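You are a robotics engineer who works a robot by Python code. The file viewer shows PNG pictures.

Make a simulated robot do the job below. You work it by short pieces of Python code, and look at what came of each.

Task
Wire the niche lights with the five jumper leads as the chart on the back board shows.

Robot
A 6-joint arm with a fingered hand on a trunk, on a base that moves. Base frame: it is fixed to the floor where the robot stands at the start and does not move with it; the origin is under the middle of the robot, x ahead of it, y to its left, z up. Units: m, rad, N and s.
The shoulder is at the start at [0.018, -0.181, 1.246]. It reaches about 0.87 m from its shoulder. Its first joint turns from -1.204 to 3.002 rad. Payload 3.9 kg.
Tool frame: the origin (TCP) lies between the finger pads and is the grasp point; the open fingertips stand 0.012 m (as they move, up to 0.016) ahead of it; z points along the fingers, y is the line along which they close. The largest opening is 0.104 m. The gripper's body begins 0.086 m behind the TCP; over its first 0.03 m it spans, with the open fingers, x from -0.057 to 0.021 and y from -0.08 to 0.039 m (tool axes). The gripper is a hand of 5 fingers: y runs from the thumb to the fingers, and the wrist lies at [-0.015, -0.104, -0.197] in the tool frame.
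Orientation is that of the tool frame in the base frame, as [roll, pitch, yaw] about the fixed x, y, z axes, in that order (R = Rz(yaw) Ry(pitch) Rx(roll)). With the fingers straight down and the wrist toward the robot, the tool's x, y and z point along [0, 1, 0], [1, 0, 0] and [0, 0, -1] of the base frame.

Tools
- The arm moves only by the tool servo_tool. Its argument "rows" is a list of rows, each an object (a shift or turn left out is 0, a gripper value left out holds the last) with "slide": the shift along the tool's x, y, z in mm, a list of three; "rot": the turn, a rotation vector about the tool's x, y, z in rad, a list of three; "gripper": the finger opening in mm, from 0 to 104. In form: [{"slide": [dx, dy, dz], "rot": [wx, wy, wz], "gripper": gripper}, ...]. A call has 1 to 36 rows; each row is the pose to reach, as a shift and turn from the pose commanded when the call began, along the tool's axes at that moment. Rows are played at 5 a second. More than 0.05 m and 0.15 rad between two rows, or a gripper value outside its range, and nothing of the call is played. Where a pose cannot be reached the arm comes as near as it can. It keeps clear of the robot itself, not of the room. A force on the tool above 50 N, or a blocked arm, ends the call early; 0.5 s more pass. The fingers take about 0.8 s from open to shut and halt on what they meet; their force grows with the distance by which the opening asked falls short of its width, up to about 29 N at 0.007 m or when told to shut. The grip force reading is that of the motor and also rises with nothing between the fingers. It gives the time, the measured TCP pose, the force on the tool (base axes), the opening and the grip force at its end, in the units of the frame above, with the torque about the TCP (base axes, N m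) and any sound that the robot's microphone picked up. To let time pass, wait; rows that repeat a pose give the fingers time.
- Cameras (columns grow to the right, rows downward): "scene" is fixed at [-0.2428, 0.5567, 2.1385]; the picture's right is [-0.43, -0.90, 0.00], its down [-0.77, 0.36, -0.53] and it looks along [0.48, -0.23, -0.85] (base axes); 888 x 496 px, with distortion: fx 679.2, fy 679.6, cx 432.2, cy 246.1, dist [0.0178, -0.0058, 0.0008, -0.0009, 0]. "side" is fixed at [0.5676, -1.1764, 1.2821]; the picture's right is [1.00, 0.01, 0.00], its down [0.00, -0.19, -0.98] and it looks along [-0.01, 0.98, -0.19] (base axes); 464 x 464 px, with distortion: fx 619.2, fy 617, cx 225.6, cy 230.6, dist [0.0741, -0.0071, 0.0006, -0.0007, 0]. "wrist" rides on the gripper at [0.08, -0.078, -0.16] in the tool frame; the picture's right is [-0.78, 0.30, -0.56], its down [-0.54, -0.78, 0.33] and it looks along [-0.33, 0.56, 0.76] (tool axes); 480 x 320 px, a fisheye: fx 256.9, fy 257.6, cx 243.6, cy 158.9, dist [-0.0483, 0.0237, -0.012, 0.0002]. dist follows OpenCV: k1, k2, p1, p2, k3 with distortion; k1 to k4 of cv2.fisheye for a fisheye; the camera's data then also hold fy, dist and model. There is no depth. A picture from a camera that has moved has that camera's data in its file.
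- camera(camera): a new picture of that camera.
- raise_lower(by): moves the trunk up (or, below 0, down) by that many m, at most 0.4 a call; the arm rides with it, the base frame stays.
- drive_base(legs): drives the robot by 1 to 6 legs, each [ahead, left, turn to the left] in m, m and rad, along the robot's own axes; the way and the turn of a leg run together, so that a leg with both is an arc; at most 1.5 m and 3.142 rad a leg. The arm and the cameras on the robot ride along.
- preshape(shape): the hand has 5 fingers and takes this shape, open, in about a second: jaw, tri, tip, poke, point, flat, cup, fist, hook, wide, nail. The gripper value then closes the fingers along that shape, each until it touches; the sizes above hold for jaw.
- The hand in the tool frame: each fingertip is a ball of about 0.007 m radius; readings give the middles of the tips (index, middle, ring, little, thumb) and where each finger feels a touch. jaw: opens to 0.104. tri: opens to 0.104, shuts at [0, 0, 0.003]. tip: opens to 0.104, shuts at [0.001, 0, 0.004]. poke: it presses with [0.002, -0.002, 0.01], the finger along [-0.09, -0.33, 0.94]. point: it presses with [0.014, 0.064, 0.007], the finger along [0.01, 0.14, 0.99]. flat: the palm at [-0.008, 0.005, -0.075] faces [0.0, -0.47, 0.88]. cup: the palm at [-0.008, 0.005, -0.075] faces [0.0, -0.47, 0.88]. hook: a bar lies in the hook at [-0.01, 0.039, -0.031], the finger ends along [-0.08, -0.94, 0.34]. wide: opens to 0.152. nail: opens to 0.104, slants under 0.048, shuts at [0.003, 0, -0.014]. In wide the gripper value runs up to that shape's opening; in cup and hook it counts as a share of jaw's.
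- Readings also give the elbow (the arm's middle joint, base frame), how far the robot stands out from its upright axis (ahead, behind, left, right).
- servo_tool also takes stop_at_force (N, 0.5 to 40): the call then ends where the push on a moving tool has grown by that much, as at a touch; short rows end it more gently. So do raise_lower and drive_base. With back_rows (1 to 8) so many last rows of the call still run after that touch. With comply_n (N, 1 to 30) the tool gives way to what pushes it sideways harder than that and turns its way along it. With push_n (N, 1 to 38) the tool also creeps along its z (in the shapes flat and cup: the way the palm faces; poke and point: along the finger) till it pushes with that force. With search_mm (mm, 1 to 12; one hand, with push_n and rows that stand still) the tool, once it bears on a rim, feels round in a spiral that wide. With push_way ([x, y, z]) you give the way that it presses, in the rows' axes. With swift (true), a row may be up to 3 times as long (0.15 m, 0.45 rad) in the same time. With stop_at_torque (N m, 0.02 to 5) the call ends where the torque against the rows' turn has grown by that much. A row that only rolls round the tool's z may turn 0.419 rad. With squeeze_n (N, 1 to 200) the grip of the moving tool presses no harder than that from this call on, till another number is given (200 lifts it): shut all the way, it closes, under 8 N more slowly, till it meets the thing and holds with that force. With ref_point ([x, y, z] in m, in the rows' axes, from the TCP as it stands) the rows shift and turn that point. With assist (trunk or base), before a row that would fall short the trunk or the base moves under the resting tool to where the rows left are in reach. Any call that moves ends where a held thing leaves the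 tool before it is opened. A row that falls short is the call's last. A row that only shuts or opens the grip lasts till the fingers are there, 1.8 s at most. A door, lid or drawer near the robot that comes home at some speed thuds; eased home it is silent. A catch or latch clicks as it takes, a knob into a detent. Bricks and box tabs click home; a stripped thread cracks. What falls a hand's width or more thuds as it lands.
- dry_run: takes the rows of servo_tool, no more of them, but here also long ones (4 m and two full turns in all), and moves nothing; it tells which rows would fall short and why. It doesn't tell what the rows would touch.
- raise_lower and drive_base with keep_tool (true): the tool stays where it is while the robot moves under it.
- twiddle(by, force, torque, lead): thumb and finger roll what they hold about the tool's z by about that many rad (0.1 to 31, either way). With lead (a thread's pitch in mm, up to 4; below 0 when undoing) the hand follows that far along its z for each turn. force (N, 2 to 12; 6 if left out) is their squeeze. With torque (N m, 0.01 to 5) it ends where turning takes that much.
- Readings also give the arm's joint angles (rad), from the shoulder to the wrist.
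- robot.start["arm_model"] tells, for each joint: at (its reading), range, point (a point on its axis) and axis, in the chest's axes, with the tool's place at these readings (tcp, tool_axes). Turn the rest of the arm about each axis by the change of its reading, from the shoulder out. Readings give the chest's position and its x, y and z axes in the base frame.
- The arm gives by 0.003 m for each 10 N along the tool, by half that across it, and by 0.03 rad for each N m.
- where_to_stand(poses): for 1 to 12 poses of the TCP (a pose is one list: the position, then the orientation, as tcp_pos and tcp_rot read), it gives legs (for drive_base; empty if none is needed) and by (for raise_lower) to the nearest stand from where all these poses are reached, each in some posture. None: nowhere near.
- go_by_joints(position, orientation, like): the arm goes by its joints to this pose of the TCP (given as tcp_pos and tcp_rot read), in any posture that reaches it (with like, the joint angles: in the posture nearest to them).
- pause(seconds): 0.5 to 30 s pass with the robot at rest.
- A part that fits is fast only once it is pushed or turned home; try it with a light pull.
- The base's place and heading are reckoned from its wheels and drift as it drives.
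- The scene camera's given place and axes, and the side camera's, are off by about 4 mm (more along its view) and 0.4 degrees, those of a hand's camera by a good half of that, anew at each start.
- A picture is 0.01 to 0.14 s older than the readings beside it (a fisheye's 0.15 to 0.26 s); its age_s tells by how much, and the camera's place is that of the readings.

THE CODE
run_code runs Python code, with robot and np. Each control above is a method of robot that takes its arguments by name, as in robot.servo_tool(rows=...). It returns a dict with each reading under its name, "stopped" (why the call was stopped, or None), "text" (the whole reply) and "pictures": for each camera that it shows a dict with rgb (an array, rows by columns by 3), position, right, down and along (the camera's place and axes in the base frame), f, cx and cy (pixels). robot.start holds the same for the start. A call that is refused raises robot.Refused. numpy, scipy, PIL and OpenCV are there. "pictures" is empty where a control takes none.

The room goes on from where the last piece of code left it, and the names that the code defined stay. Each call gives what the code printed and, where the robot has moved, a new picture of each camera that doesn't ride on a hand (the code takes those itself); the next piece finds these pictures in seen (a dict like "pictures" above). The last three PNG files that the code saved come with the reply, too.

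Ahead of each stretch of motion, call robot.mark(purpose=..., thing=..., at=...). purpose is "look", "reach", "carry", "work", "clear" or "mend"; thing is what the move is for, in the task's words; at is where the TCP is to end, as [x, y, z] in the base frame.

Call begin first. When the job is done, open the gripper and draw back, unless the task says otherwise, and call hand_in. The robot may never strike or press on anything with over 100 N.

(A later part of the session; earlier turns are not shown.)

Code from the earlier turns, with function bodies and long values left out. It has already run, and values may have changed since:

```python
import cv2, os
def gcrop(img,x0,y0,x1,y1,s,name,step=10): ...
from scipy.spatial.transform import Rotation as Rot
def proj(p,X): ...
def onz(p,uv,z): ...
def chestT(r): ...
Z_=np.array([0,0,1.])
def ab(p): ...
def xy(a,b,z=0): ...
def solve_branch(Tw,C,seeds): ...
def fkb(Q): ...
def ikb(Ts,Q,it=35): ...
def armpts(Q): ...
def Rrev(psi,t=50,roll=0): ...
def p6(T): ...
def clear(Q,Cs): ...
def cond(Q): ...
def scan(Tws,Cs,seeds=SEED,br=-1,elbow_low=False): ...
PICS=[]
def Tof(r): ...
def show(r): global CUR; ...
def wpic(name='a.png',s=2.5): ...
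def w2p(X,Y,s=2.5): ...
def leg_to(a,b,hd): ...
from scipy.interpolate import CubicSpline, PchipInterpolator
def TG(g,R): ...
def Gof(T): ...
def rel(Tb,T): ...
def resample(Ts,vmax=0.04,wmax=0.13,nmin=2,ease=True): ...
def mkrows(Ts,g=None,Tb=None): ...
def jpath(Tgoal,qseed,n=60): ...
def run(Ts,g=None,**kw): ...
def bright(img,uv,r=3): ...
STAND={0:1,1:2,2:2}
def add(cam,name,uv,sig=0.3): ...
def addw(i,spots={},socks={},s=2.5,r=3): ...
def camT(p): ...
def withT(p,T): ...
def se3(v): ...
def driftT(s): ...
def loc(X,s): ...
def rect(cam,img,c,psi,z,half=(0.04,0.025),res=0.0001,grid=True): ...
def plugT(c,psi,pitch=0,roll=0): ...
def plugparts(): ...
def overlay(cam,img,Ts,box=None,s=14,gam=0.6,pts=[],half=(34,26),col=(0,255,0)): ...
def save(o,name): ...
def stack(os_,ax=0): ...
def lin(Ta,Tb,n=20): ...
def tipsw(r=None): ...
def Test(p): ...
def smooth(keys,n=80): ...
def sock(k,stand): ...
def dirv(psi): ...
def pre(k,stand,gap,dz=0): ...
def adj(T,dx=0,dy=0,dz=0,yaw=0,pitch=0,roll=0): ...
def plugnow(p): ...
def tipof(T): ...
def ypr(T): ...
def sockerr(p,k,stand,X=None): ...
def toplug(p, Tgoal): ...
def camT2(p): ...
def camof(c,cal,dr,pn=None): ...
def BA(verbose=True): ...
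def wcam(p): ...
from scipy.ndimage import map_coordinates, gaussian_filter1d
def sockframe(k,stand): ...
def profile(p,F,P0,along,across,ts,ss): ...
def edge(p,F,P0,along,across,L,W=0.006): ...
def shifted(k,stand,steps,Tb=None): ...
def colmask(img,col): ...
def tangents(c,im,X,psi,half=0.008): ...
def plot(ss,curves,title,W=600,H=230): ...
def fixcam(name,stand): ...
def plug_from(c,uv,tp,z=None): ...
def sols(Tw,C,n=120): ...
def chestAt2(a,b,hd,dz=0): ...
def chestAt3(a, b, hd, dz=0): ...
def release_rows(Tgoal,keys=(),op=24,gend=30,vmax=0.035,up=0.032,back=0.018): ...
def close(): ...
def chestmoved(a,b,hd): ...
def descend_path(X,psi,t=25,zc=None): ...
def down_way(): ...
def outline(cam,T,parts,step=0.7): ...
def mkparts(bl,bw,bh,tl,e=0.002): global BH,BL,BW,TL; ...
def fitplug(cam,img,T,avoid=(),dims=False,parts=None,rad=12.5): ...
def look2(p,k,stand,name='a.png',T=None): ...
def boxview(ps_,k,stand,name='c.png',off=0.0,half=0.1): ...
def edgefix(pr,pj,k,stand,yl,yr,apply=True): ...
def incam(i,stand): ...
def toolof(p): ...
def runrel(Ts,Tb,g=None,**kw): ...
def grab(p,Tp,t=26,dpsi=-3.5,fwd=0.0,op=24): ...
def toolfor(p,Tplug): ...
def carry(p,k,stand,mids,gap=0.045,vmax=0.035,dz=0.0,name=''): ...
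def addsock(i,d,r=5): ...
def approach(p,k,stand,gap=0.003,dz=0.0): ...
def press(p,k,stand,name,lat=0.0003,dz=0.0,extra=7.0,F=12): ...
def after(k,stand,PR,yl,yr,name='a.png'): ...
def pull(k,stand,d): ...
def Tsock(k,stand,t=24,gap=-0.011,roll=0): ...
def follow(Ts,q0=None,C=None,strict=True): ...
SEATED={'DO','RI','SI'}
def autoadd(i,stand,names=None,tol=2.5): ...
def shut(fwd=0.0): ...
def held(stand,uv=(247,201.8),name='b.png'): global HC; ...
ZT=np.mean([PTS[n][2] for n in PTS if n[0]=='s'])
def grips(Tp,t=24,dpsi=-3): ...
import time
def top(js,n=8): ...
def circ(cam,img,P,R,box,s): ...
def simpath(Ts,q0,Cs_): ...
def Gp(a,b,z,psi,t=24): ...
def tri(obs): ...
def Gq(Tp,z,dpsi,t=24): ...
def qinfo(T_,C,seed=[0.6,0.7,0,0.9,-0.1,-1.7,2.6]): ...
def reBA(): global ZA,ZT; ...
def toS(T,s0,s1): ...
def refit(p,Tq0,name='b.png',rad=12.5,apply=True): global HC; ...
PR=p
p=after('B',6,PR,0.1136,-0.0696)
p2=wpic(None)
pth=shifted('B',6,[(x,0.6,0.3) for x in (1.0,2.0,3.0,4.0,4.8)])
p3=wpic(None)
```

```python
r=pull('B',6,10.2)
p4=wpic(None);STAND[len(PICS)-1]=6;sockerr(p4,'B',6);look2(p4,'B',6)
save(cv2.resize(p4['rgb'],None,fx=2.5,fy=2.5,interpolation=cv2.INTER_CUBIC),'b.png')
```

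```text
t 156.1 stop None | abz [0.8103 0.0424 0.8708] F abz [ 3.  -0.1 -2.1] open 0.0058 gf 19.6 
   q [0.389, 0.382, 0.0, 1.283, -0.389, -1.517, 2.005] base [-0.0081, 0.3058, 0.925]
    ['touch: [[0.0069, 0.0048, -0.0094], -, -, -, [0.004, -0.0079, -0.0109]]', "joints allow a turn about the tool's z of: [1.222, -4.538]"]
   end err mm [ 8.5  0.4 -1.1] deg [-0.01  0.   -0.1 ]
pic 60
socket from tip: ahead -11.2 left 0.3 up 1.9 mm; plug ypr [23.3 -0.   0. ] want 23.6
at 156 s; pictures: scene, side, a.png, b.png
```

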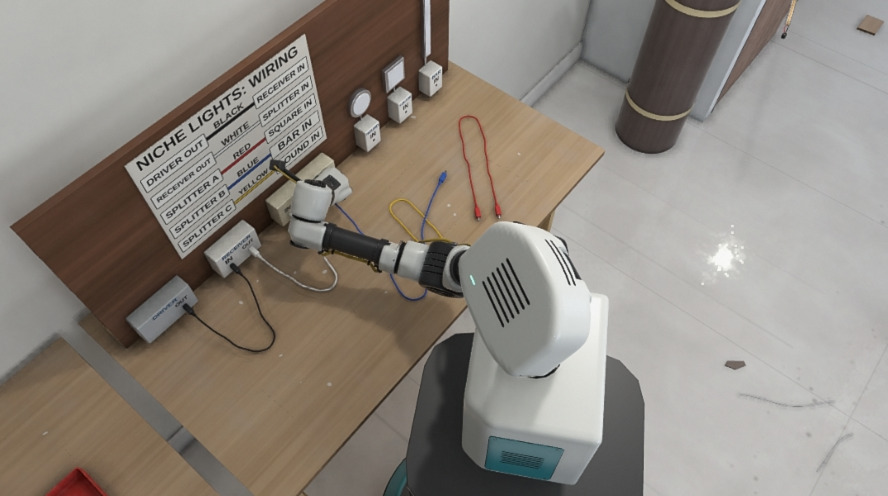

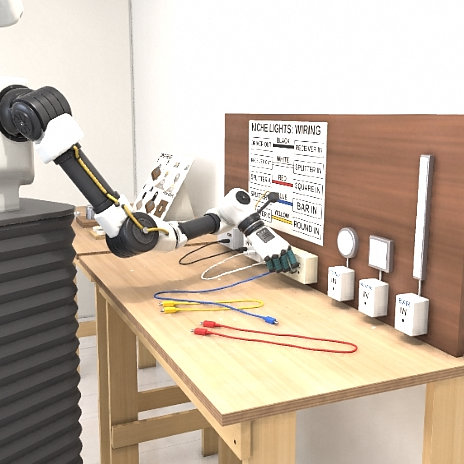

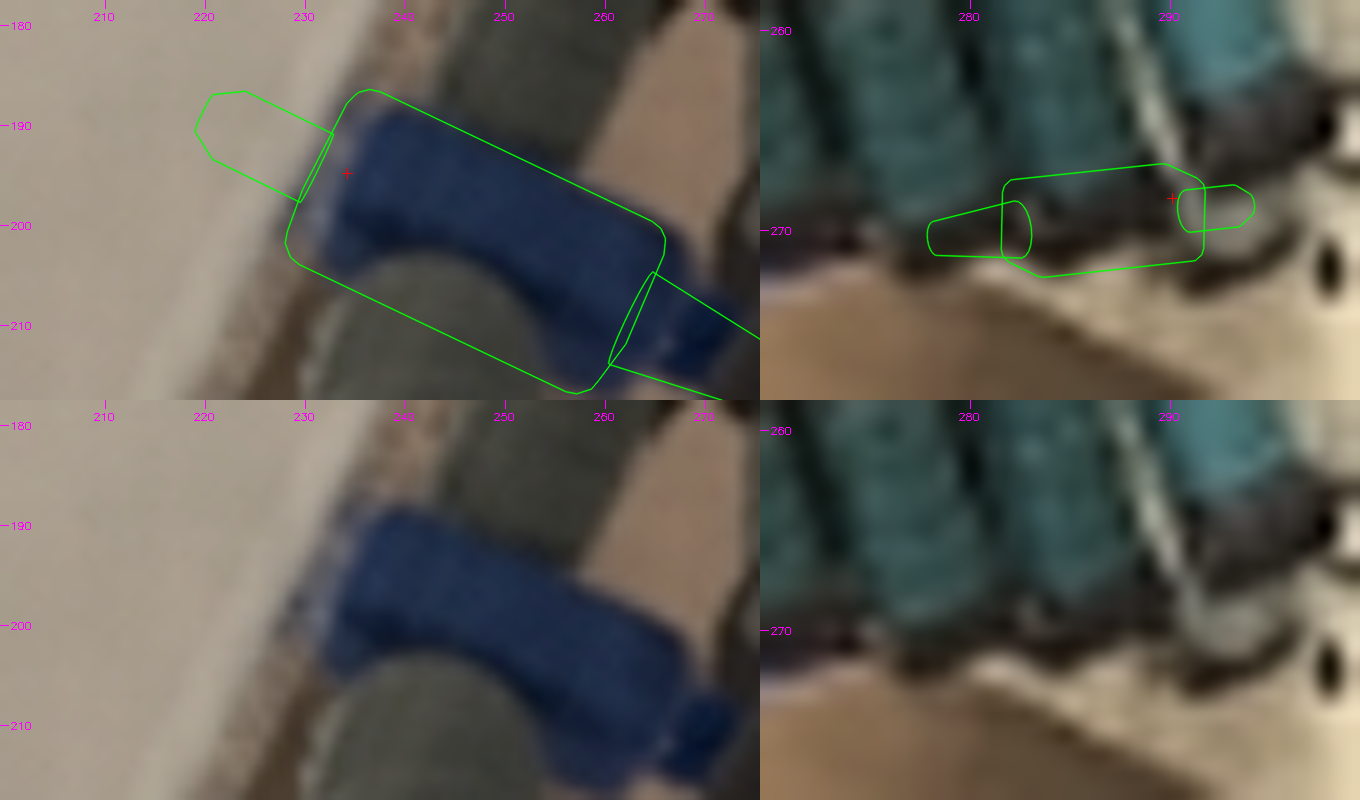

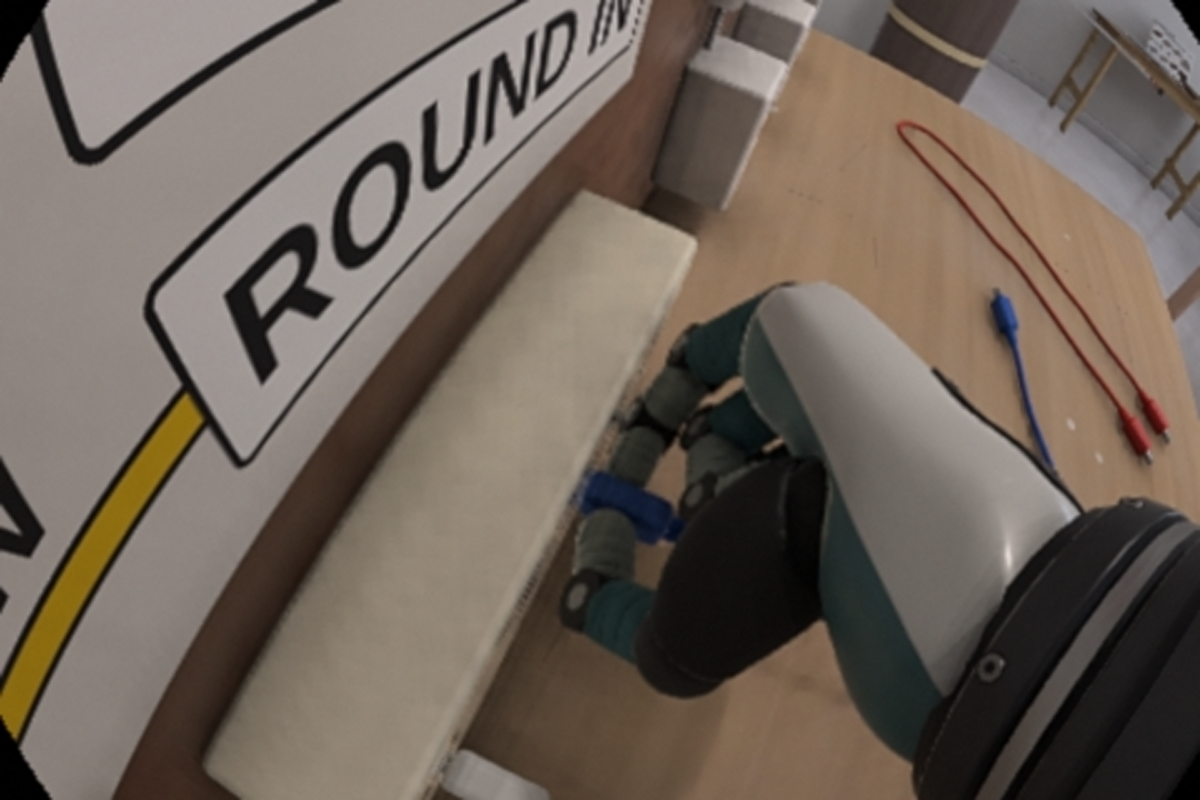

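```python
SEATED.add('B')
sc=seen['scene']['rgb'];sd=seen['side']['rgb'];cs=fixcam('scene',6);cd=fixcam('side',6)
X_,ps_=plug_from(cs,(442.5,177),(445.5,171));Tb2=fitplug(cs,sc,plugT(X_,ps_));print(ab(Tb2[:3,3]),ypr(Tb2))
cam=wcam(p4);X2,ps2=plug_from(cam,w2p(1005,314),w2p(998,289));print(ab(X2),ps2)
save(stack([overlay(cs,sc,[Tb2],(425,160,465,195),14,gam=1),overlay(cam,p4['rgb'],[Tb2],(382,108,422,143),14,gam=1)],1),'a.png')
gcrop(sc,330,90,560,320,4,'b.png')
C=chestT(CUR)
for d_ in (-3,3,8,15):
    print(d_,[qinfo(Gq(Tb2,z,d_),C) for z in (0.004,0.009,0.025,0.04)])
G=[(a,b,hd,-0.04) for a in (0.08,0.10,0.122) for b in np.arange(0.05,0.36,0.01) for hd in range(0,41,4)]
Cs=np.array([chestmoved(*g[:3]) for g in G])
Tws=np.array([Gq(Tb2,0.005,0),Gq(Tb2,0.03,5),Gq(Tb2,0.005,10),Gq(Tb2,0.03,12),Tsock('BAR',6),Tsock('BAR',6,gap=0.045)])
names=['b2','h','b2+10','h','BAR','BARh']
S_,Q_=scan(Tws,Cs,np.array([[0.8,0.7,0,0.7,-0.2,-1.7,2.6],[0.2,1.1,0,0.8,0.5,-1.7,2.7],[0.6,0.6,0,0.7,-0.2,-1,2]]),-1,True)
S_=np.minimum(S_,(Q_[...,3]-0.2)*0.7)
for js in ([0,1],[2,3],[4,5],[0,1,4,5],[2,3,4,5]):
    top(js,5);i=np.argmax(S_[:,js].min(1));print(Q_[i,js].round(2))
```

```text
fit [-0.02  0.84 -0.19] -0.3292
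[ 0.6288 -0.1907  0.8441] [-49.3  -0.    0. ]
[ 0.6279 -0.1911  0.8441] -54.66561799485964
-3 ['NO m0.00 j4 1.03', 'NO m0.00 j4 1.05', 'NO m0.00 j4 1.12', 'NO m0.00 j4 1.18']
3 ['NO m0.00 j4 1.13', 'NO m0.00 j4 1.15', 'NO m0.00 j4 1.21', 'NO m0.00 j4 1.27']
8 ['NO m0.00 j4 1.20', 'NO m0.00 j4 1.22', 'NO m0.00 j4 1.28', 'NO m0.00 j4 1.34']
15 ['ok m0.01 j4 1.30', 'ok m0.01 j4 1.31', 'NO m0.00 j4 1.37', 'NO m0.00 j4 1.43']
['b2', 'h']
   [ 0.12  0.34 16.   -0.04] [ 0.18  0.17  0.25  0.17 -9.   -9.  ]
   [ 0.1   0.34 24.   -0.04] [ 0.16  0.17  0.23  0.17 -9.   -9.  ]
   [ 0.12  0.32 12.   -0.04] [ 0.15  0.17  0.25  0.17 -9.   -9.  ]
   [ 0.1   0.32 20.   -0.04] [ 0.15  0.15  0.24  0.15 -9.   -9.  ]
   [ 0.12  0.35 20.   -0.04] [ 0.17  0.15  0.24  0.16 -9.   -9.  ]
[[ 0.72  0.56  0.    0.46 -0.19 -1.71  2.82]
 [ 0.57  0.6   0.    0.77 -0.13 -1.84  2.74]]
['b2+10', 'h']
   [ 0.12  0.35 12.   -0.04] [-9.    0.26  0.28  0.25 -9.   -9.  ]
   [ 0.12  0.33  8.   -0.04] [-9.    0.24  0.24  0.25 -9.   -9.  ]
   [ 0.08  0.35 28.   -0.04] [-9.    0.22  0.25  0.24 -9.   -9.  ]
   [ 0.1   0.35 20.   -0.04] [-9.    0.25  0.29  0.24 -9.   -9.  ]
   [ 0.08  0.34 24.   -0.04] [-9.    0.23  0.24  0.25 -9.   -9.  ]
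[[ 0.66  0.5   0.    0.6  -0.27 -1.66  2.67]
 [ 0.6   0.53  0.    0.78 -0.24 -1.76  2.62]]
['BAR', 'BARh']
   [ 0.12  0.05 28.   -0.04] [-5.   -0.35 -0.25 -0.31  0.66  0.6 ]
   [ 0.12  0.06 28.   -0.04] [-5.   -0.35 -0.25 -0.31  0.65  0.6 ]
   [ 0.12  0.06 24.   -0.04] [-5.   -0.3  -0.2  -0.26  0.59  0.6 ]
   [ 0.12  0.05 24.   -0.04] [-5.   -0.3  -0.21 -0.26  0.61  0.58]
   [ 0.12  0.07 24.   -0.04] [-5.   -0.3  -0.2  -0.26  0.58  0.63]
[[ 0.22  0.79  0.    1.15  0.03 -1.33  2.1 ]
 [-0.13  0.94  0.    1.48  0.19 -1.41  2.33]]
['b2', 'h', 'BAR', 'BARh']
   [ 0.12  0.13  8.   -0.04] [-0.01 -0.07 -0.01 -0.03 -0.06  0.5 ]
   [ 0.12  0.1   4.   -0.04] [-0.06 -0.03 -0.07 -0.12 -0.07  0.49]
   [ 0.12  0.09  4.   -0.04] [-0.07 -0.04 -0.08 -0.13  0.03  0.5 ]
   [ 0.12  0.12  8.   -0.04] [-0.02 -0.07 -0.04 -0.06  0.06  0.52]
   [ 0.1   0.1  12.   -0.04] [-0.07 -0.08  0.01 -0.05 -0.06  0.51]
[[ 0.71  0.08  0.    0.75 -0.44 -2.02  3.01]
 [ 0.65  0.07  0.    0.92 -0.51 -2.07  2.87]
 [ 1.04  0.42  0.    0.12 -0.55 -0.79  1.91]
 [ 0.57  0.49  0.    0.92 -0.26 -1.16  1.78]]
['b2+10', 'h', 'BAR', 'BARh']
   [ 0.1   0.06  8.   -0.04] [-5.   -0.04  0.04 -0.02  0.01  0.51]
   [ 0.1   0.05  8.   -0.04] [-5.   -0.04  0.03 -0.03  0.08  0.49]
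   [ 0.1   0.09 12.   -0.04] [-0.08 -0.08  0.01 -0.05  0.07  0.53]
   [ 0.12  0.05  0.   -0.04] [-5.   -0.    0.02 -0.05  0.01  0.27]
   [ 0.1   0.08 12.   -0.04] [-0.1  -0.09  0.   -0.06  0.13  0.55]
[[ 0.74 -0.06  0.    0.69 -0.58 -1.96  2.96]
 [ 0.71 -0.06  0.    0.82 -0.62 -2.02  2.86]
 [ 1.01  0.31  0.    0.22 -0.6  -0.91  1.98]
 [ 0.62  0.35  0.    0.93 -0.4  -1.22  1.83]]
at 156 s; pictures: a.png, b.png
```

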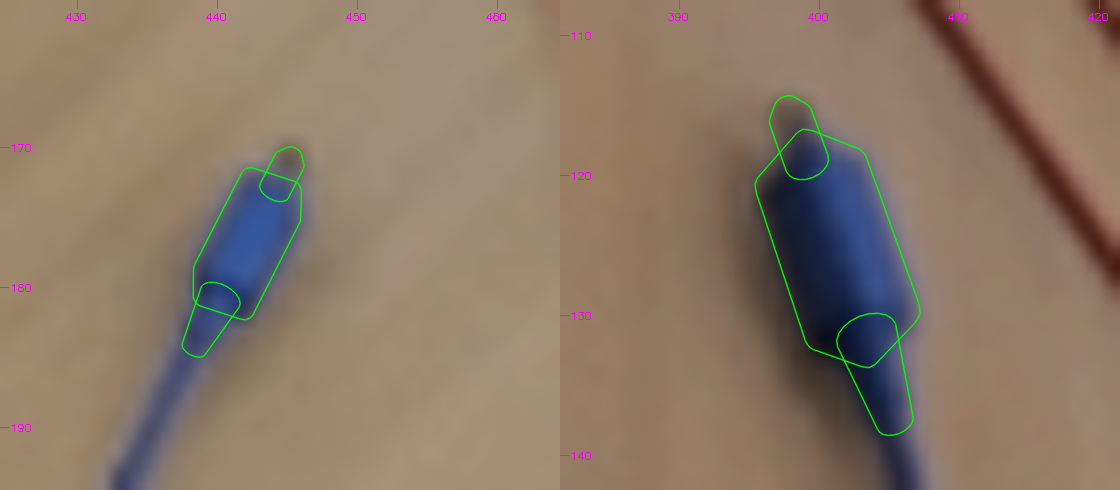

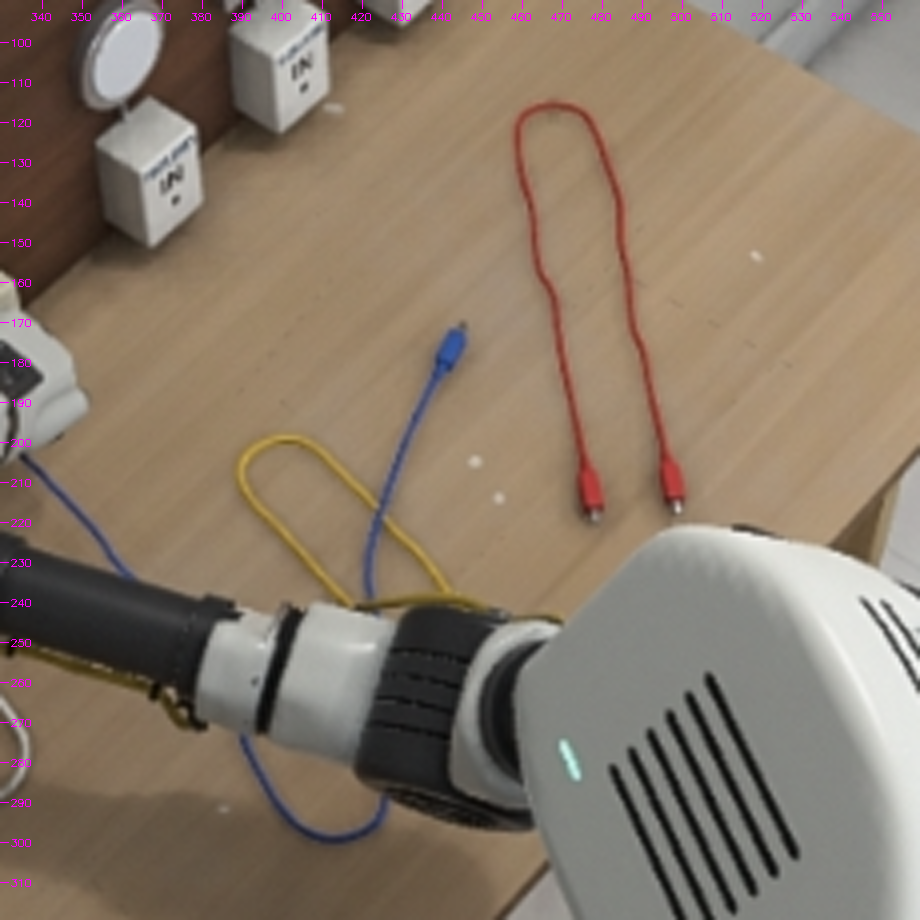

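```python
from scipy.interpolate import splprep,splev
sc0=robot.start['pictures']['scene']['rgb']
def trace(cam_,img,pts,col,n=60,snap=True,z=None):
    z=ZT+0.002 if z is None else z
    P=np.array(pts,float);tck,_=splprep(P.T,s=0,k=2);U=np.array(splev(np.linspace(0,1,n),tck)).T
    if snap:
        f=img.astype(float);m={'b':f[...,2]-f[...,0],'r':f[...,0]-1.3*f[...,1],'y':f[...,1]-1.4*f[...,2]}[col];m=cv2.GaussianBlur(m,(0,0),0.8)
        D=np.gradient(U,axis=0);D/=np.linalg.norm(D,axis=1)[:,None];Nn=D[:,::-1]*[1,-1];o=np.linspace(-2.5,2.5,21)
        for j in range(2,n-2):
            S=U[j]+o[:,None]*Nn[j];v=map_coordinates(m,[S[:,1],S[:,0]],order=1);w=np.clip(v-(v.max()+v.min())/2,0,None);U[j]+=Nn[j]*(w@o)/w.sum()
    W=np.array([ab(onz(cam_,u,z))[:2] for u in U])
    tck,_=splprep(W.T,s=n*0.0008**2,k=3);return np.array(splev(np.linspace(0,1,400),tck)).T
def even(W,n):
    s=np.r_[0,np.cumsum(np.linalg.norm(np.diff(W,axis=0),axis=1))];u=np.linspace(0,s[-1],n+1)
    return np.c_[np.interp(u,s,W[:,0]),np.interp(u,s,W[:,1])],s[-1]/n
BLUE0=trace(cs,sc0,[(431,161),(424,167),(410,179),(395,191),(387,203),(372,224),(360,237),(353,250),(353,258),(358,263),(366,265),(373,261),(378,252),(388,243),(401,228),(407,216),(420,204),(432,190),(444,175),(449,168)],'b')
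RED0=trace(cs,sc0,[(477,212),(475,202),(471,182),(467,163),(463,150),(460,132),(459,121),(462,117),(468,115.5),(475,118),(480,127),(484,142),(486,160),(489,175),(493,192),(496,202),(498,210)],'r')
YEL0=trace(cs,sc0,[(443.5,268),(436,259),(420,243),(405,227),(394,215),(390,207),(393,201),(401,199),(408,202),(416,210),(428,222),(440,236),(452,248),(460.5,257)],'y')
BLUE1=trace(cs,sc,[(442.5,177),(438,186),(431,200),(424,219),(421,234),(424,252),(435,272),(443,289),(440,300),(428,304),(415,301),(405,293),(393,277),(380,257),(370,241)],'b',snap=False)
def draw(curves,name,marks=()):
    S=1300;im=np.full((760,1150,3),235,np.uint8);f=lambda P:np.int32(np.c_[(0.32-np.array(P)[...,1])*S,(0.88-np.array(P)[...,0])*S])
    cv2.polylines(im,[f([[0.86,0.32],[0.85,-0.52],[0.37,-0.51],[0.38,0.32]])],False,(120,90,60),2)
    for k in ('RO','SI','A','B','C','ROUND','SQUARE','BAR'):
        q=f([ab(sock(k,6)[0])[:2]])[0];cv2.circle(im,tuple(int(x) for x in q),4,(0,0,0),-1);cv2.putText(im,k,(int(q[0])-10,int(q[1])-10),0,0.45,(0,0,0))
    for W,col,th in curves:
        cv2.polylines(im,[f(W)],False,col,th,cv2.LINE_AA)
        for e_ in (0,-1): cv2.circle(im,tuple(int(x) for x in f([W[e_]])[0]),3+th,col,-1)
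    if name: save(im,name)
    return im
for W in (BLUE0,RED0,YEL0): print(even(W,40)[1]*40)
draw([(BLUE0,(0,0,255),2),(RED0,(220,0,0),2),(YEL0,(200,170,0),2),(BLUE1,(0,160,255),2)],'a.png');None
```

```text
0.7060222224499426
0.6306116467204675
0.4579547257565509
at 156 s; pictures: a.png
```

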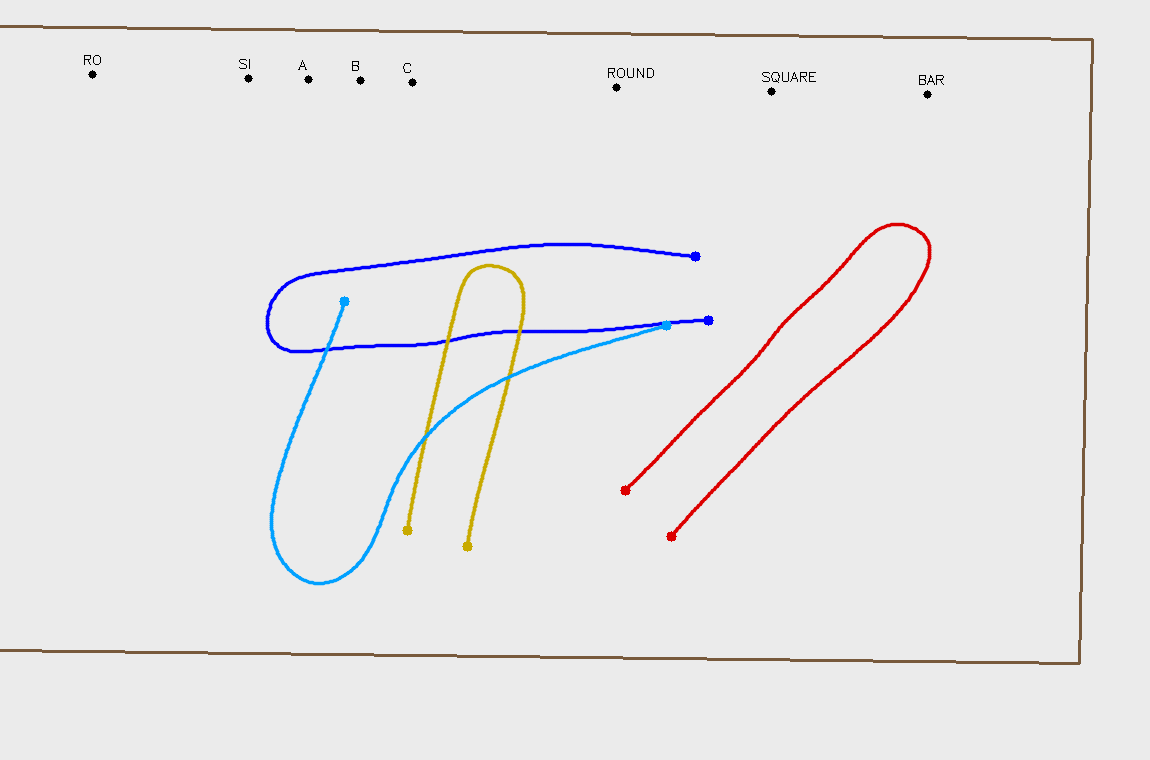

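```python
class Rod:
    def __init__(s,W0,n=44,L3=6e-4,rest=1.0,mp=0.15,Mf=0.0):
        s.P,s.ds=even(W0,n);d=np.diff(s.P,axis=0);s.th=np.unwrap(np.arctan2(d[:,1],d[:,0]));s.k0=np.diff(s.th)*rest
        s.n=n;s.B=np.full(n-1,L3/s.ds);s.B[[0,-1]]*=8;s.mp=mp;s.Mf=Mf;s.x0=s.P[0].copy();s.seat=None;s.lift0=0.0
    def copy(s):
        import copy;return copy.deepcopy(s)
    def flip(s):
        s.P=s.P[::-1].copy();s.th=s.th[::-1]+np.pi;s.k0=-s.k0[::-1];s.x0=s.P[0].copy()
    def pos(s,th,x0): return np.vstack([x0,x0+s.ds*np.cumsum(np.c_[np.cos(th),np.sin(th)],0)])
    def head(s,e): return (np.degrees(s.th[0]+np.pi if e==0 else s.th[-1])+180)%360-180
    def step(s,x0,psi,air=0.13):
        n=s.n;t0=np.radians(psi)+np.pi;t0+=2*np.pi*np.round((s.th[0]-t0)/2/np.pi)
        sa=np.arange(n+1)*s.ds;w=np.full(n+1,s.ds);w[sa<air]=0;j=np.argmax(sa>=air);w[j]+=air/3
        if s.seat is None: w[-2:]+=s.mp*np.array([0.4,0.6])
        else: w[sa>sa[-1]-air]=0
        Pp=s.P.copy();kp=np.diff(s.th);th=s.th.copy();th[0]=t0;D=np.diff(np.eye(n),axis=0);Lo=np.tril(np.ones((n+1,n)),-1)
        for it in range(45):
            P=s.pos(th,x0);Jx=Lo*(-s.ds*np.sin(th));Jy=Lo*(s.ds*np.cos(th));dP=P-Pp
            wi=w/np.sqrt((dP**2).sum(1)+max(2e-5,3e-3*0.6**it)**2)
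            k=np.diff(th);wk=s.Mf/np.sqrt((k-kp)**2+1e-4**2)
            tgt=dP.copy()
            if s.seat is not None: wi[-1]=wi[-2]=1e5;tgt[-2:]=P[-2:]-s.seat
            Hh=D.T@((s.B+wk)[:,None]*D)+Jx.T@(wi[:,None]*Jx)+Jy.T@(wi[:,None]*Jy)+1e-4*np.eye(n)
            g=D.T@(s.B*(k-s.k0)+wk*(k-kp))+Jx.T@(wi*tgt[:,0])+Jy.T@(wi*tgt[:,1])
            d=np.linalg.solve(Hh[1:,1:],-g[1:]);m=np.abs(d).max();th[1:]+=d*min(1,0.25/m)
            if m<2e-4 and it>10: break
        s.th=th;s.x0=np.array(x0,float);s.P=s.pos(th,x0)
    def move(s,keys,dl=0.008,log=None):
        K=np.array([[*s.x0,s.head(0)]]+[list(k) for k in keys],float)
        K[0,2]+=360*np.round((K[1,2]-K[0,2])/360)
        d=np.r_[0,np.cumsum(np.linalg.norm(np.diff(K[:,:2],axis=0),axis=1)+0.1*np.radians(np.abs(np.diff(K[:,2])))+1e-6)]
        u=np.linspace(0,d[-1],int(d[-1]/dl)+2)[1:];XY=PchipInterpolator(d,K[:,:2])(u);ps=np.interp(u,d,K[:,2])
        for j,(xy_,p_) in enumerate(zip(XY,ps)):
            s.step(xy_,p_)
            if log is not None and j%10==9: log.append(s.P.copy())
    def fix(s):   # the held plug is seated; the other end becomes the one to hold
        s.flip();s.seat=s.P[-2:].copy()
KB=[(0.681,-0.21,-78),(0.705,-0.15,-60),(0.735,-0.04,-20),(0.752,0.048,-1.5)]
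def err(R_):
    d=np.linalg.norm(R_.P[:,None]-BLUE1[None,::4],axis=2).min(0).mean();return d+0.5*np.linalg.norm(R_.P[-1]-BLUE1[0])
t_=time.time();out=[]
for L3 in (1e-4,3e-4,1e-3,3e-3):
  for rest in (1.0,0.6):
    for mp in (0.1,0.3):
      R_=Rod(BLUE0,L3=L3,rest=rest,mp=mp);R_.move(KB);out.append((err(R_),L3,rest,mp,R_))
print(time.time()-t_);out.sort(key=lambda x:x[0])
for o in out: print(np.round(o[:4],4),o[4].P[-1].round(3),round(o[4].head(1)))
draw([(BLUE0,(0,0,255),1),(BLUE1,(0,160,255),3)]+[(o[4].P,c,1) for o,c in zip(out,[(255,0,0),(0,160,0),(160,0,160)])],'a.png');None
```

```text
10.762115955352783
[0.0179 0.003  0.6    0.1   ] [ 0.638 -0.191] -64
[0.0201 0.003  1.     0.3   ] [ 0.635 -0.195] -68
[0.0339 0.003  0.6    0.3   ] [ 0.636 -0.221] -68
[0.053 0.001 1.    0.1  ] [ 0.633 -0.222] -88
[0.0534 0.001  1.     0.3   ] [ 0.633 -0.224] -88
[0.0579 0.003  1.     0.1   ] [ 0.635 -0.127] -66
[0.0634 0.001  0.6    0.1   ] [ 0.633 -0.224] -87
[0.0635 0.001  0.6    0.3   ] [ 0.633 -0.225] -87
[0.0901 0.0001 0.6    0.3   ] [ 0.634 -0.225] -87
[0.0901 0.0001 0.6    0.1   ] [ 0.634 -0.225] -87
[0.0912 0.0003 1.     0.1   ] [ 0.633 -0.225] -88
[0.0912 0.0003 1.     0.3   ] [ 0.633 -0.225] -88
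[0.0922 0.0003 0.6    0.1   ] [ 0.634 -0.225] -86
[0.0922 0.0003 0.6    0.3   ] [ 0.634 -0.225] -87
[0.0925 0.0001 1.     0.1   ] [ 0.633 -0.225] -88
[0.0925 0.0001 1.     0.3   ] [ 0.633 -0.225] -88
at 156 s; pictures: a.png
```

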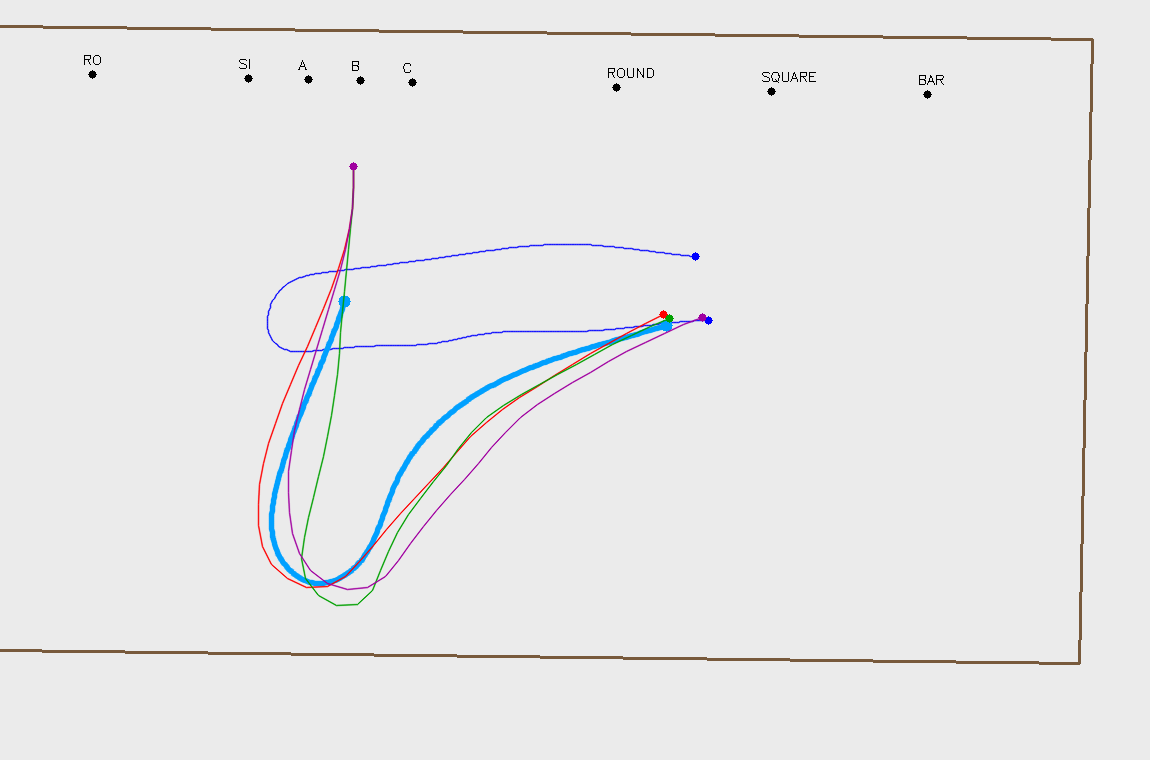

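```python
ENS=[dict(L3=2.0e-3,rest=1.0,mp=0.25),dict(L3=3e-3,rest=0.7,mp=0.15),dict(L3=3e-3,rest=1.0,mp=0.35)]
def sk(k,gap=0.045): 
    x=ab(sock(k,6)[0]);return (x[0]-gap-0.0215,x[1],-1.5)
def fin(k): return [sk(k),sk(k,-0.009)]
def trial(W0,keys,title,others=()):
    cur=[(W,(170,170,170),1) for W in others]+[(W0,(0,0,0),1)];ends=[]
    for j,(e_,c) in enumerate(zip(ENS,[(255,0,0),(0,150,0),(150,0,200)])):
        R_=Rod(W0,**e_);lg=[];R_.move(keys,log=lg);cur.append((R_.P,c,2));ends.append(R_)
        if j==0: cur+=[(P,(255,170,170),1) for P in lg]
        print(title,R_.P[-1].round(3),round(R_.head(1)),'min a',round(min(P[:,0].min() for P in lg+[R_.P]),3),'max a of free plug',round(max(P[-1,0] for P in lg+[R_.P]),3))
    im=draw(cur,None);cv2.putText(im,title,(20,740),0,1.0,(0,0,0),2);return cv2.resize(im,None,fx=0.62,fy=0.62,interpolation=cv2.INTER_AREA),ends
def grid(ims,name): save(np.vstack([np.hstack(ims[j:j+2]) for j in range(0,len(ims),2)]),name)
# blue's second plug to BAR
Rb=Rod(BLUE0,**ENS[2]);Rb.move(KB+[sk('B',-0.009)]);Rb.fix();Rb.move([(0.66,-0.30,-50),(0.71,-0.375,-15)]+fin('BAR'));BLUE2=Rb.P.copy()
ims=[]
ims.append(trial(RED0,[(0.55,-0.14,90),(0.66,-0.22,30)]+fin('SQUARE'),'r1 to SQUARE',[BLUE2,YEL0])[0])
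ims.append(trial(RED0[::-1],[(0.50,-0.05,90),(0.62,0.07,35)]+fin('A'),'r2 to A',[BLUE2,YEL0])[0])
ims.append(trial(YEL0,[(0.50,0.05,110),(0.62,-0.03,45)]+fin('ROUND'),'y1 to ROUND',[BLUE2,RED0])[0])
ims.append(trial(YEL0[::-1],[(0.50,0.04,110),(0.62,0.06,45)]+fin('C'),'y2 to C',[BLUE2,RED0])[0])
grid(ims,'a.png')
```

```text
r1 to SQUARE [ 0.483 -0.208] 126 min a 0.467 max a of free plug 0.483
r1 to SQUARE [ 0.485 -0.203] 96 min a 0.467 max a of free plug 0.485
r1 to SQUARE [ 0.476 -0.201] 118 min a 0.467 max a of free plug 0.476
r2 to A [ 0.482 -0.117] -138 min a 0.472 max a of free plug 0.502
r2 to A [0.727 0.067] 66 min a 0.472 max a of free plug 0.727
r2 to A [ 0.457 -0.072] -159 min a 0.457 max a of free plug 0.501
y1 to ROUND [ 0.465 -0.035] 129 min a 0.459 max a of free plug 0.465
y1 to ROUND [ 0.457 -0.038] 124 min a 0.457 max a of free plug 0.46
y1 to ROUND [ 0.463 -0.036] 133 min a 0.459 max a of free plug 0.463
y2 to C [0.484 0.006] 174 min a 0.471 max a of free plug 0.484
y2 to C [0.611 0.077] 133 min a 0.471 max a of free plug 0.611
y2 to C [0.489 0.008] 175 min a 0.471 max a of free plug 0.489
at 156 s; pictures: a.png
```

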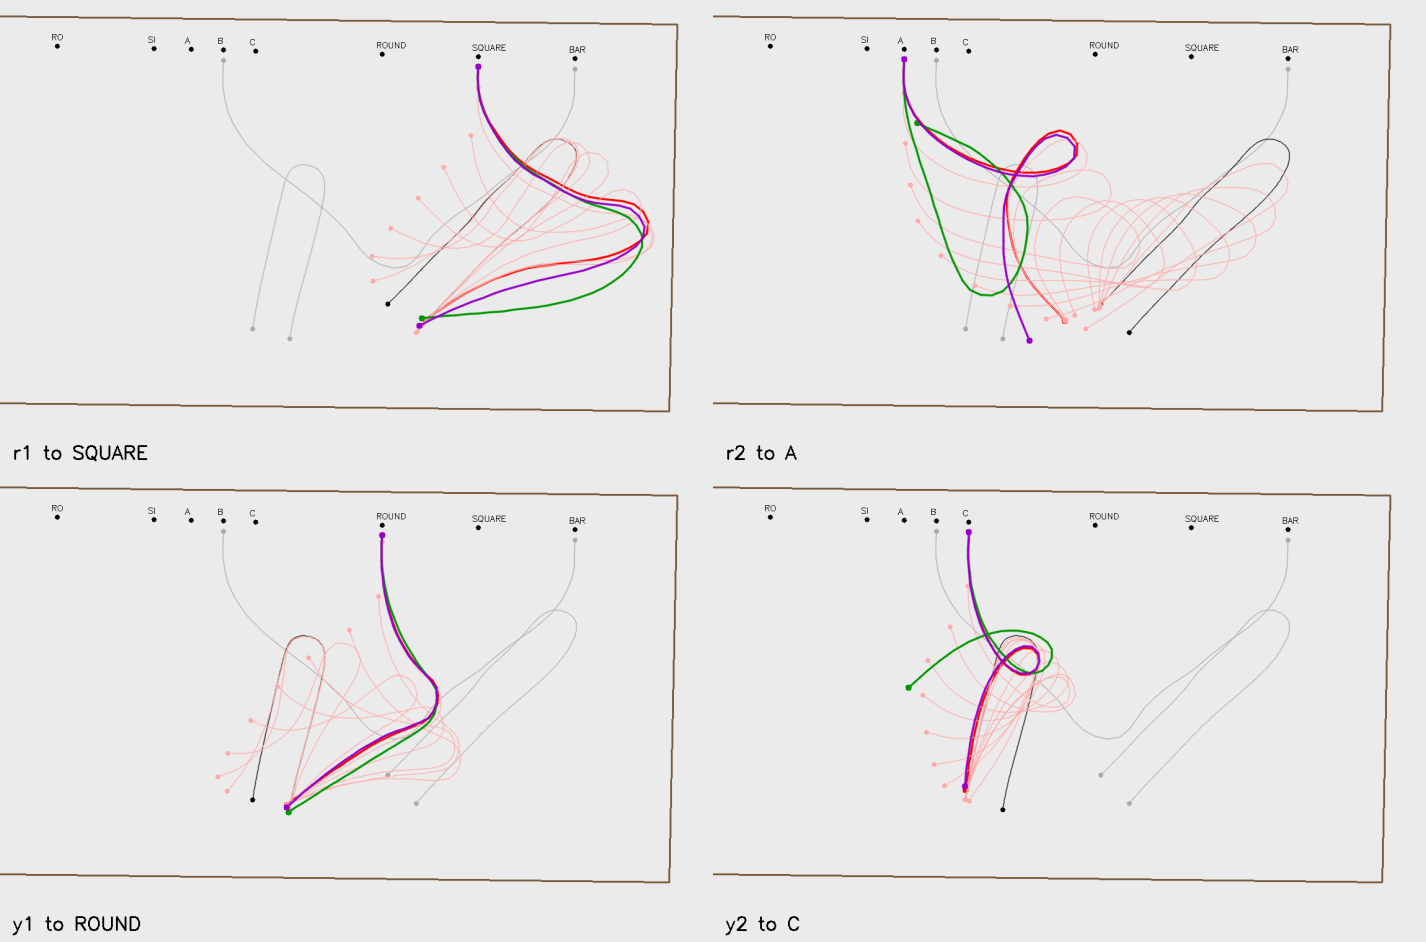

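```python
def Rz(d): return Rot.from_euler('z',d,degrees=True).as_matrix()
class Rod3:
    # lengths in m, forces in units of the lead's weight per m; z from the table top; frames: x along the lead
    def __init__(s,W0,n=36,K=1.3e-3,mu=0.55,mp=0.25,rest=1.0,tw=0.8):
        P,s.ds=even(W0,n);d=np.diff(P,axis=0);th=np.unwrap(np.arctan2(d[:,1],d[:,0]))
        s.R=Rot.from_euler('z',th[:,None]).as_matrix();s.k0=np.c_[np.zeros((n-1,2)),np.diff(th)*rest];s.n=n;s.mu=mu
        s.B=np.tile(K/s.ds*np.array([tw,1,1]),(n-1,1));s.B[[0,-1]]*=6
        s.w=np.full(n+1,s.ds);s.w[-2:]+=mp*np.array([.35,.65]);s.rad=np.full(n+1,0.002);s.rad[-2:]=0.0056
        s.x0=np.r_[P[0],0.0056];s.P=s.pos(s.R,s.x0);s.seat=None;s.mp=mp;s.N=s.w.copy()
    def copy(s):
        import copy;return copy.deepcopy(s)
    def pos(s,R,x0): return np.vstack([x0,x0+s.ds*np.cumsum(R[:,:,0],0)])
    def fix(s):
        F=np.diag([-1.,-1,1]);s.R=s.R[::-1]@F;s.P=s.P[::-1].copy();s.x0=s.P[0].copy();s.k0=-(s.k0[::-1]@F);s.seat=(s.P[-1].copy(),s.R[-1].copy());s.N=s.N[::-1].copy()
    def head(s,e):
        d=-s.R[0,:,0] if e==0 else s.R[-1,:,0];return np.degrees(np.arctan2(d[1],d[0]))
    def step(s,x0,R0):
        n=s.n;Pp=s.P.copy();R=s.R.copy();R[0]=R0;Lo=np.tril(np.ones((n+1,n)),-1);kc=60.
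        for it in range(50):
            P=s.pos(R,x0);t=R[:,:,0]*s.ds
            S=np.zeros((n,3,3));S[:,0,1],S[:,0,2],S[:,1,2]=t[:,2],-t[:,1],t[:,0];S-=S.transpose(0,2,1)
            J=(Lo[:,None,:,None]*S.transpose(1,0,2)[None]).reshape(3*(n+1),3*n)
            dP=P-Pp;pen=np.clip(s.rad-P[:,2],0,None);Nn=0.5*s.N+0.5*np.minimum(kc*pen,1.0) if it else s.N;s.N=Nn
            wi=s.mu*Nn/np.sqrt((dP[:,:2]**2).sum(1)+max(3e-5,3e-3*0.6**it)**2)
            near=np.clip(1-(P[:,2]-s.rad)/0.002,0,1)
            Wp=np.c_[wi,wi,kc*near**2]+0.02;gp=np.c_[wi*dP[:,0],wi*dP[:,1],s.w-kc*pen]
            if s.seat is not None: Wp[-1]=1e4;gp[-1]=1e4*(P[-1]-s.seat[0])
            Hh=J.T@(Wp.reshape(-1,1)*J);g=J.T@gp.ravel()
            k=Rot.from_matrix(R[:-1].transpose(0,2,1)@R[1:]).as_rotvec()
            Rm=R[:-1]@Rot.from_rotvec(k/2).as_matrix();M=np.einsum('nij,nj->ni',Rm,s.B*(k-s.k0));Kk=np.einsum('nij,nj,nkj->nik',Rm,s.B,Rm)
            g=g.reshape(n,3);g[1:]+=M;g[:-1]-=M;H4=Hh.reshape(n,3,n,3);a_=np.arange(n-1)
            H4[a_,:,a_,:]+=Kk;H4[a_+1,:,a_+1,:]+=Kk;H4[a_,:,a_+1,:]-=Kk;H4[a_+1,:,a_,:]-=Kk
            if s.seat is not None:
                g[-1]+=10*Rot.from_matrix(R[-1]@s.seat[1].T).as_rotvec();H4[-1,:,-1,:]+=10*np.eye(3)
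            else:
                g[-1]+=0.002*np.cross(Z_,R[-1,:,2]);H4[-1,:,-1,:]+=0.002*np.diag([1,1,0])
            d=np.linalg.solve(Hh[3:,3:]+2e-3*np.eye(3*n-3),-g.ravel()[3:]).reshape(-1,3)
            dz=(J[2::3,3:]@d.ravel());lim=np.where(dz<0,(np.clip(P[:,2]-s.rad,0,None)+0.002)/np.maximum(-dz,1e-9),9).min()
            m=np.abs(d).max();R[1:]=Rot.from_rotvec(d*min(1,0.2/m,max(lim,0.2))).as_matrix()@R[1:]
            if m<5e-4 and it>10: break
        s.R=R;s.x0=np.array(x0,float);s.P=s.pos(R,x0)
    def move(s,keys,dl=0.008,log=None,every=6):
        K=np.array([[*s.x0,s.head(0),0]]+[list(k)+[0]*(5-len(k)) for k in keys],float);K[0,3]+=360*np.round((K[1,3]-K[0,3])/360)
        d=np.r_[0,np.cumsum(np.linalg.norm(np.diff(K[:,:3],axis=0),axis=1)+0.1*np.radians(np.abs(np.diff(K[:,3])))+1e-6)]
        u=np.linspace(0,d[-1],int(d[-1]/dl)+2)[1:];V=PchipInterpolator(d,K)(u)
        for j,v in enumerate(V):
            s.step(v[:3],Rz(v[3]+180)@Rot.from_euler('x',v[4],degrees=True).as_matrix())
            if log is not None and j%every==every-1: log.append(s.P.copy())
def fin3(k): return [(x[0],x[1],0.045,x[2]) for x in fin(k)]
KB3=[(0.681,-0.21,0.03,-78),(0.705,-0.15,0.045,-60),(0.735,-0.04,0.05,-20),(0.752,0.048,0.045,-1.5)]
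t_=time.time();out=[]
for K_,mu_,mp_ in ((0.8e-3,0.4,0.2),(1.3e-3,0.55,0.25),(2e-3,0.7,0.25),(1.3e-3,0.4,0.35)):
    R_=Rod3(BLUE0,K=K_,mu=mu_,mp=mp_);R_.move(KB3);out.append(R_);print(K_,mu_,mp_,R_.P[-1].round(3),round(R_.head(1)),(R_.P[:20:2,2]*1000).round(0),round(time.time()-t_))
draw([(BLUE0,(0,0,255),1),(BLUE1,(0,160,255),3)]+[(o.P,c,1) for o,c in zip(out,[(255,0,0),(0,160,0),(160,0,160),(0,0,0)])],'a.png')
im=cv2.resize(sd[260:335,130:300],None,fx=6,fy=6,interpolation=cv2.INTER_CUBIC)
for o,c in zip(out,[(255,0,0),(0,160,0),(160,0,160),(0,0,0)]):
    o2=o.copy();o2.move(fin3('B')[1:]);U=proj(cd,np.array([xy(a_,b_,ZT+z_) for a_,b_,z_ in o2.P]));cv2.polylines(im,[np.int32((U+.5-[130,260])*6)],False,c,1,cv2.LINE_AA)
save(im,'b.png')
```

```text
0.0008 0.4 0.2 [ 0.634 -0.194  0.004] -75 [45. 44. 34. 20.  8.  2.  1.  2.  2.  2.] 2
0.0013 0.55 0.25 [ 0.633 -0.189  0.003] -72 [45. 44. 36. 23. 11.  4.  1.  1.  2.  2.] 5
0.002 0.7 0.25 [ 0.63  -0.163  0.003] -69 [45. 45. 38. 26. 15.  6.  2.  1.  1.  2.] 7
0.0013 0.4 0.35 [ 0.633 -0.193  0.002] -68 [45. 44. 36. 24. 13.  5.  2.  1.  2.  2.] 9
at 156 s; pictures: a.png, b.png
```

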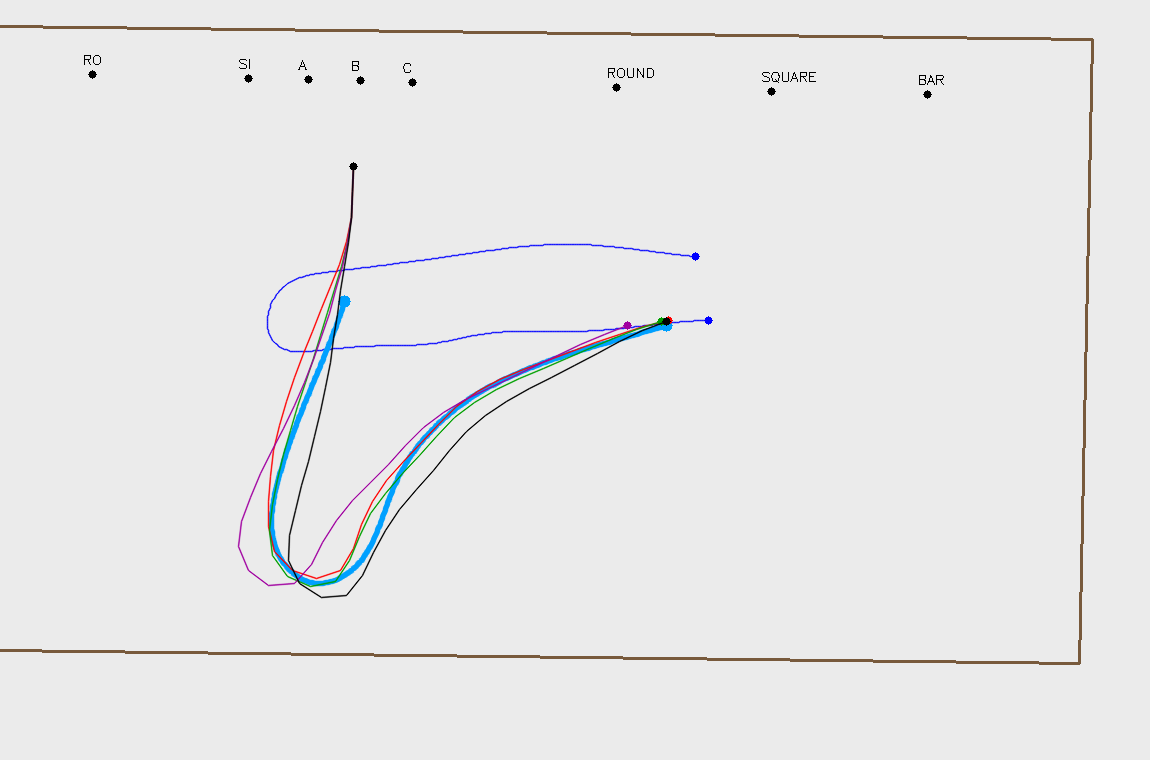

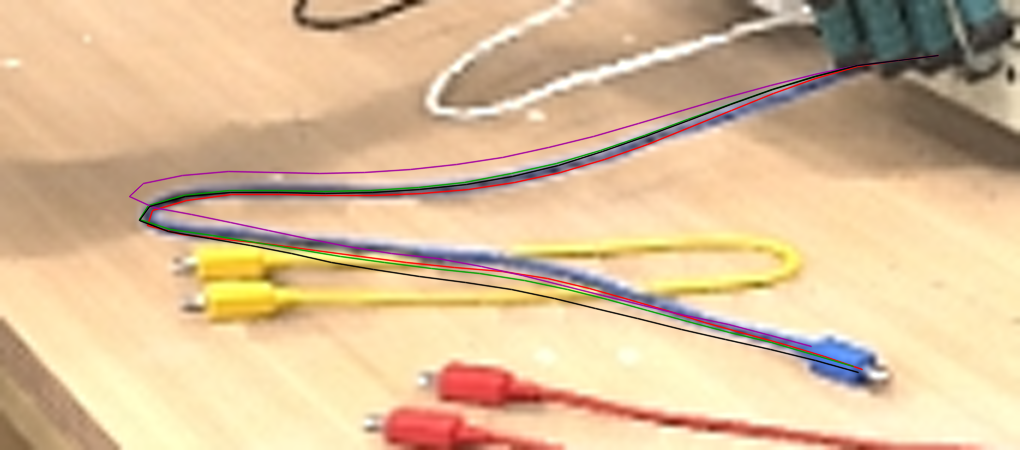

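```python
PAR=dict(K=1.0e-3,mu=0.47,mp=0.22)
RB=Rod3(BLUE0,**PAR);RB.move(KB3+fin3('B')[1:]);print(RB.P[-1],RB.head(1));RB.fix()
def plugline(W,e):
    P=W[0] if e==0 else W[-1];d=(W[0]-W[8]) if e==0 else (W[-1]-W[-9]);d/=np.linalg.norm(d);return np.array([np.r_[P+d*t,0.0056] for t in np.linspace(-0.014,0.018,7)])
OBST={'y1':plugline(YEL0,0),'y2':plugline(YEL0,1),'r1':plugline(RED0,0),'r2':plugline(RED0,1)}
def dens(P): return np.vstack([P[:-1]+(P[1:]-P[:-1])*f for f in (0,.25,.5,.75)])
def trial3(R0,keys,title,obst,others=(),every=5):
    R_=R0.copy();lg=[];R_.move(keys,log=lg,every=1)
    gaps={k:round(1000*(min(np.linalg.norm(dens(P)[:,None]-O[None],axis=2).min() for P in lg)-0.008)) for k,O in obst.items()}
    print(title,'gaps mm',gaps,'free end',R_.P[-1].round(3),round(R_.head(1)))
    cur=[(W,(150,150,150),2) for W in others]
    im=draw(cur,None);S=1300;f=lambda P:np.int32(np.c_[(0.32-np.array(P)[...,1])*S,(0.88-np.array(P)[...,0])*S])
    for P in lg[::every]+[R_.P]:
        U=f(P)
        for j in range(len(P)-1):
            h=np.clip(P[j,2]/0.02,0,1);cv2.line(im,tuple(map(int,U[j])),tuple(map(int,U[j+1])),(int(255*(1-h)),int(190*h),int(255*h)),3 if P is R_.P else 1,cv2.LINE_AA)
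    cv2.putText(im,title,(20,740),0,1.0,(0,0,0),2);return cv2.resize(im,None,fx=0.62,fy=0.62,interpolation=cv2.INTER_AREA),R_
ims=[]
for title,keys in (('low',[(0.63,-0.19,0.03,-74),(0.66,-0.30,0.05,-50),(0.71,-0.375,0.05,-15)]),
                   ('0.15',[(0.635,-0.19,0.05,-72),(0.66,-0.20,0.15,-50),(0.70,-0.36,0.15,-15)]),
                   ('0.25',[(0.635,-0.19,0.05,-72),(0.65,-0.16,0.25,-50),(0.70,-0.33,0.22,-15)]),
                   ('turn first',[(0.635,-0.19,0.04,-72),(0.73,-0.17,0.08,-20),(0.745,-0.30,0.08,-20)])):
    ims.append(trial3(RB,keys+fin3('BAR'),title,OBST,[RED0,YEL0])[0])
grid(ims,'a.png')
```

```text
[ 0.6337 -0.192   0.0034] -72.89432237476441
low gaps mm {'y1': -4, 'y2': -4, 'r1': 12, 'r2': 60} free end [0.805 0.043 0.045] -1
0.15 gaps mm {'y1': -7, 'y2': -4, 'r1': 12, 'r2': 60} free end [0.805 0.043 0.045] -1
0.25 gaps mm {'y1': -6, 'y2': 2, 'r1': 12, 'r2': 59} free end [0.805 0.043 0.045] -1
turn first gaps mm {'y1': -4, 'y2': 2, 'r1': 13, 'r2': 61} free end [0.805 0.043 0.045] -1
at 156 s; pictures: a.png
```

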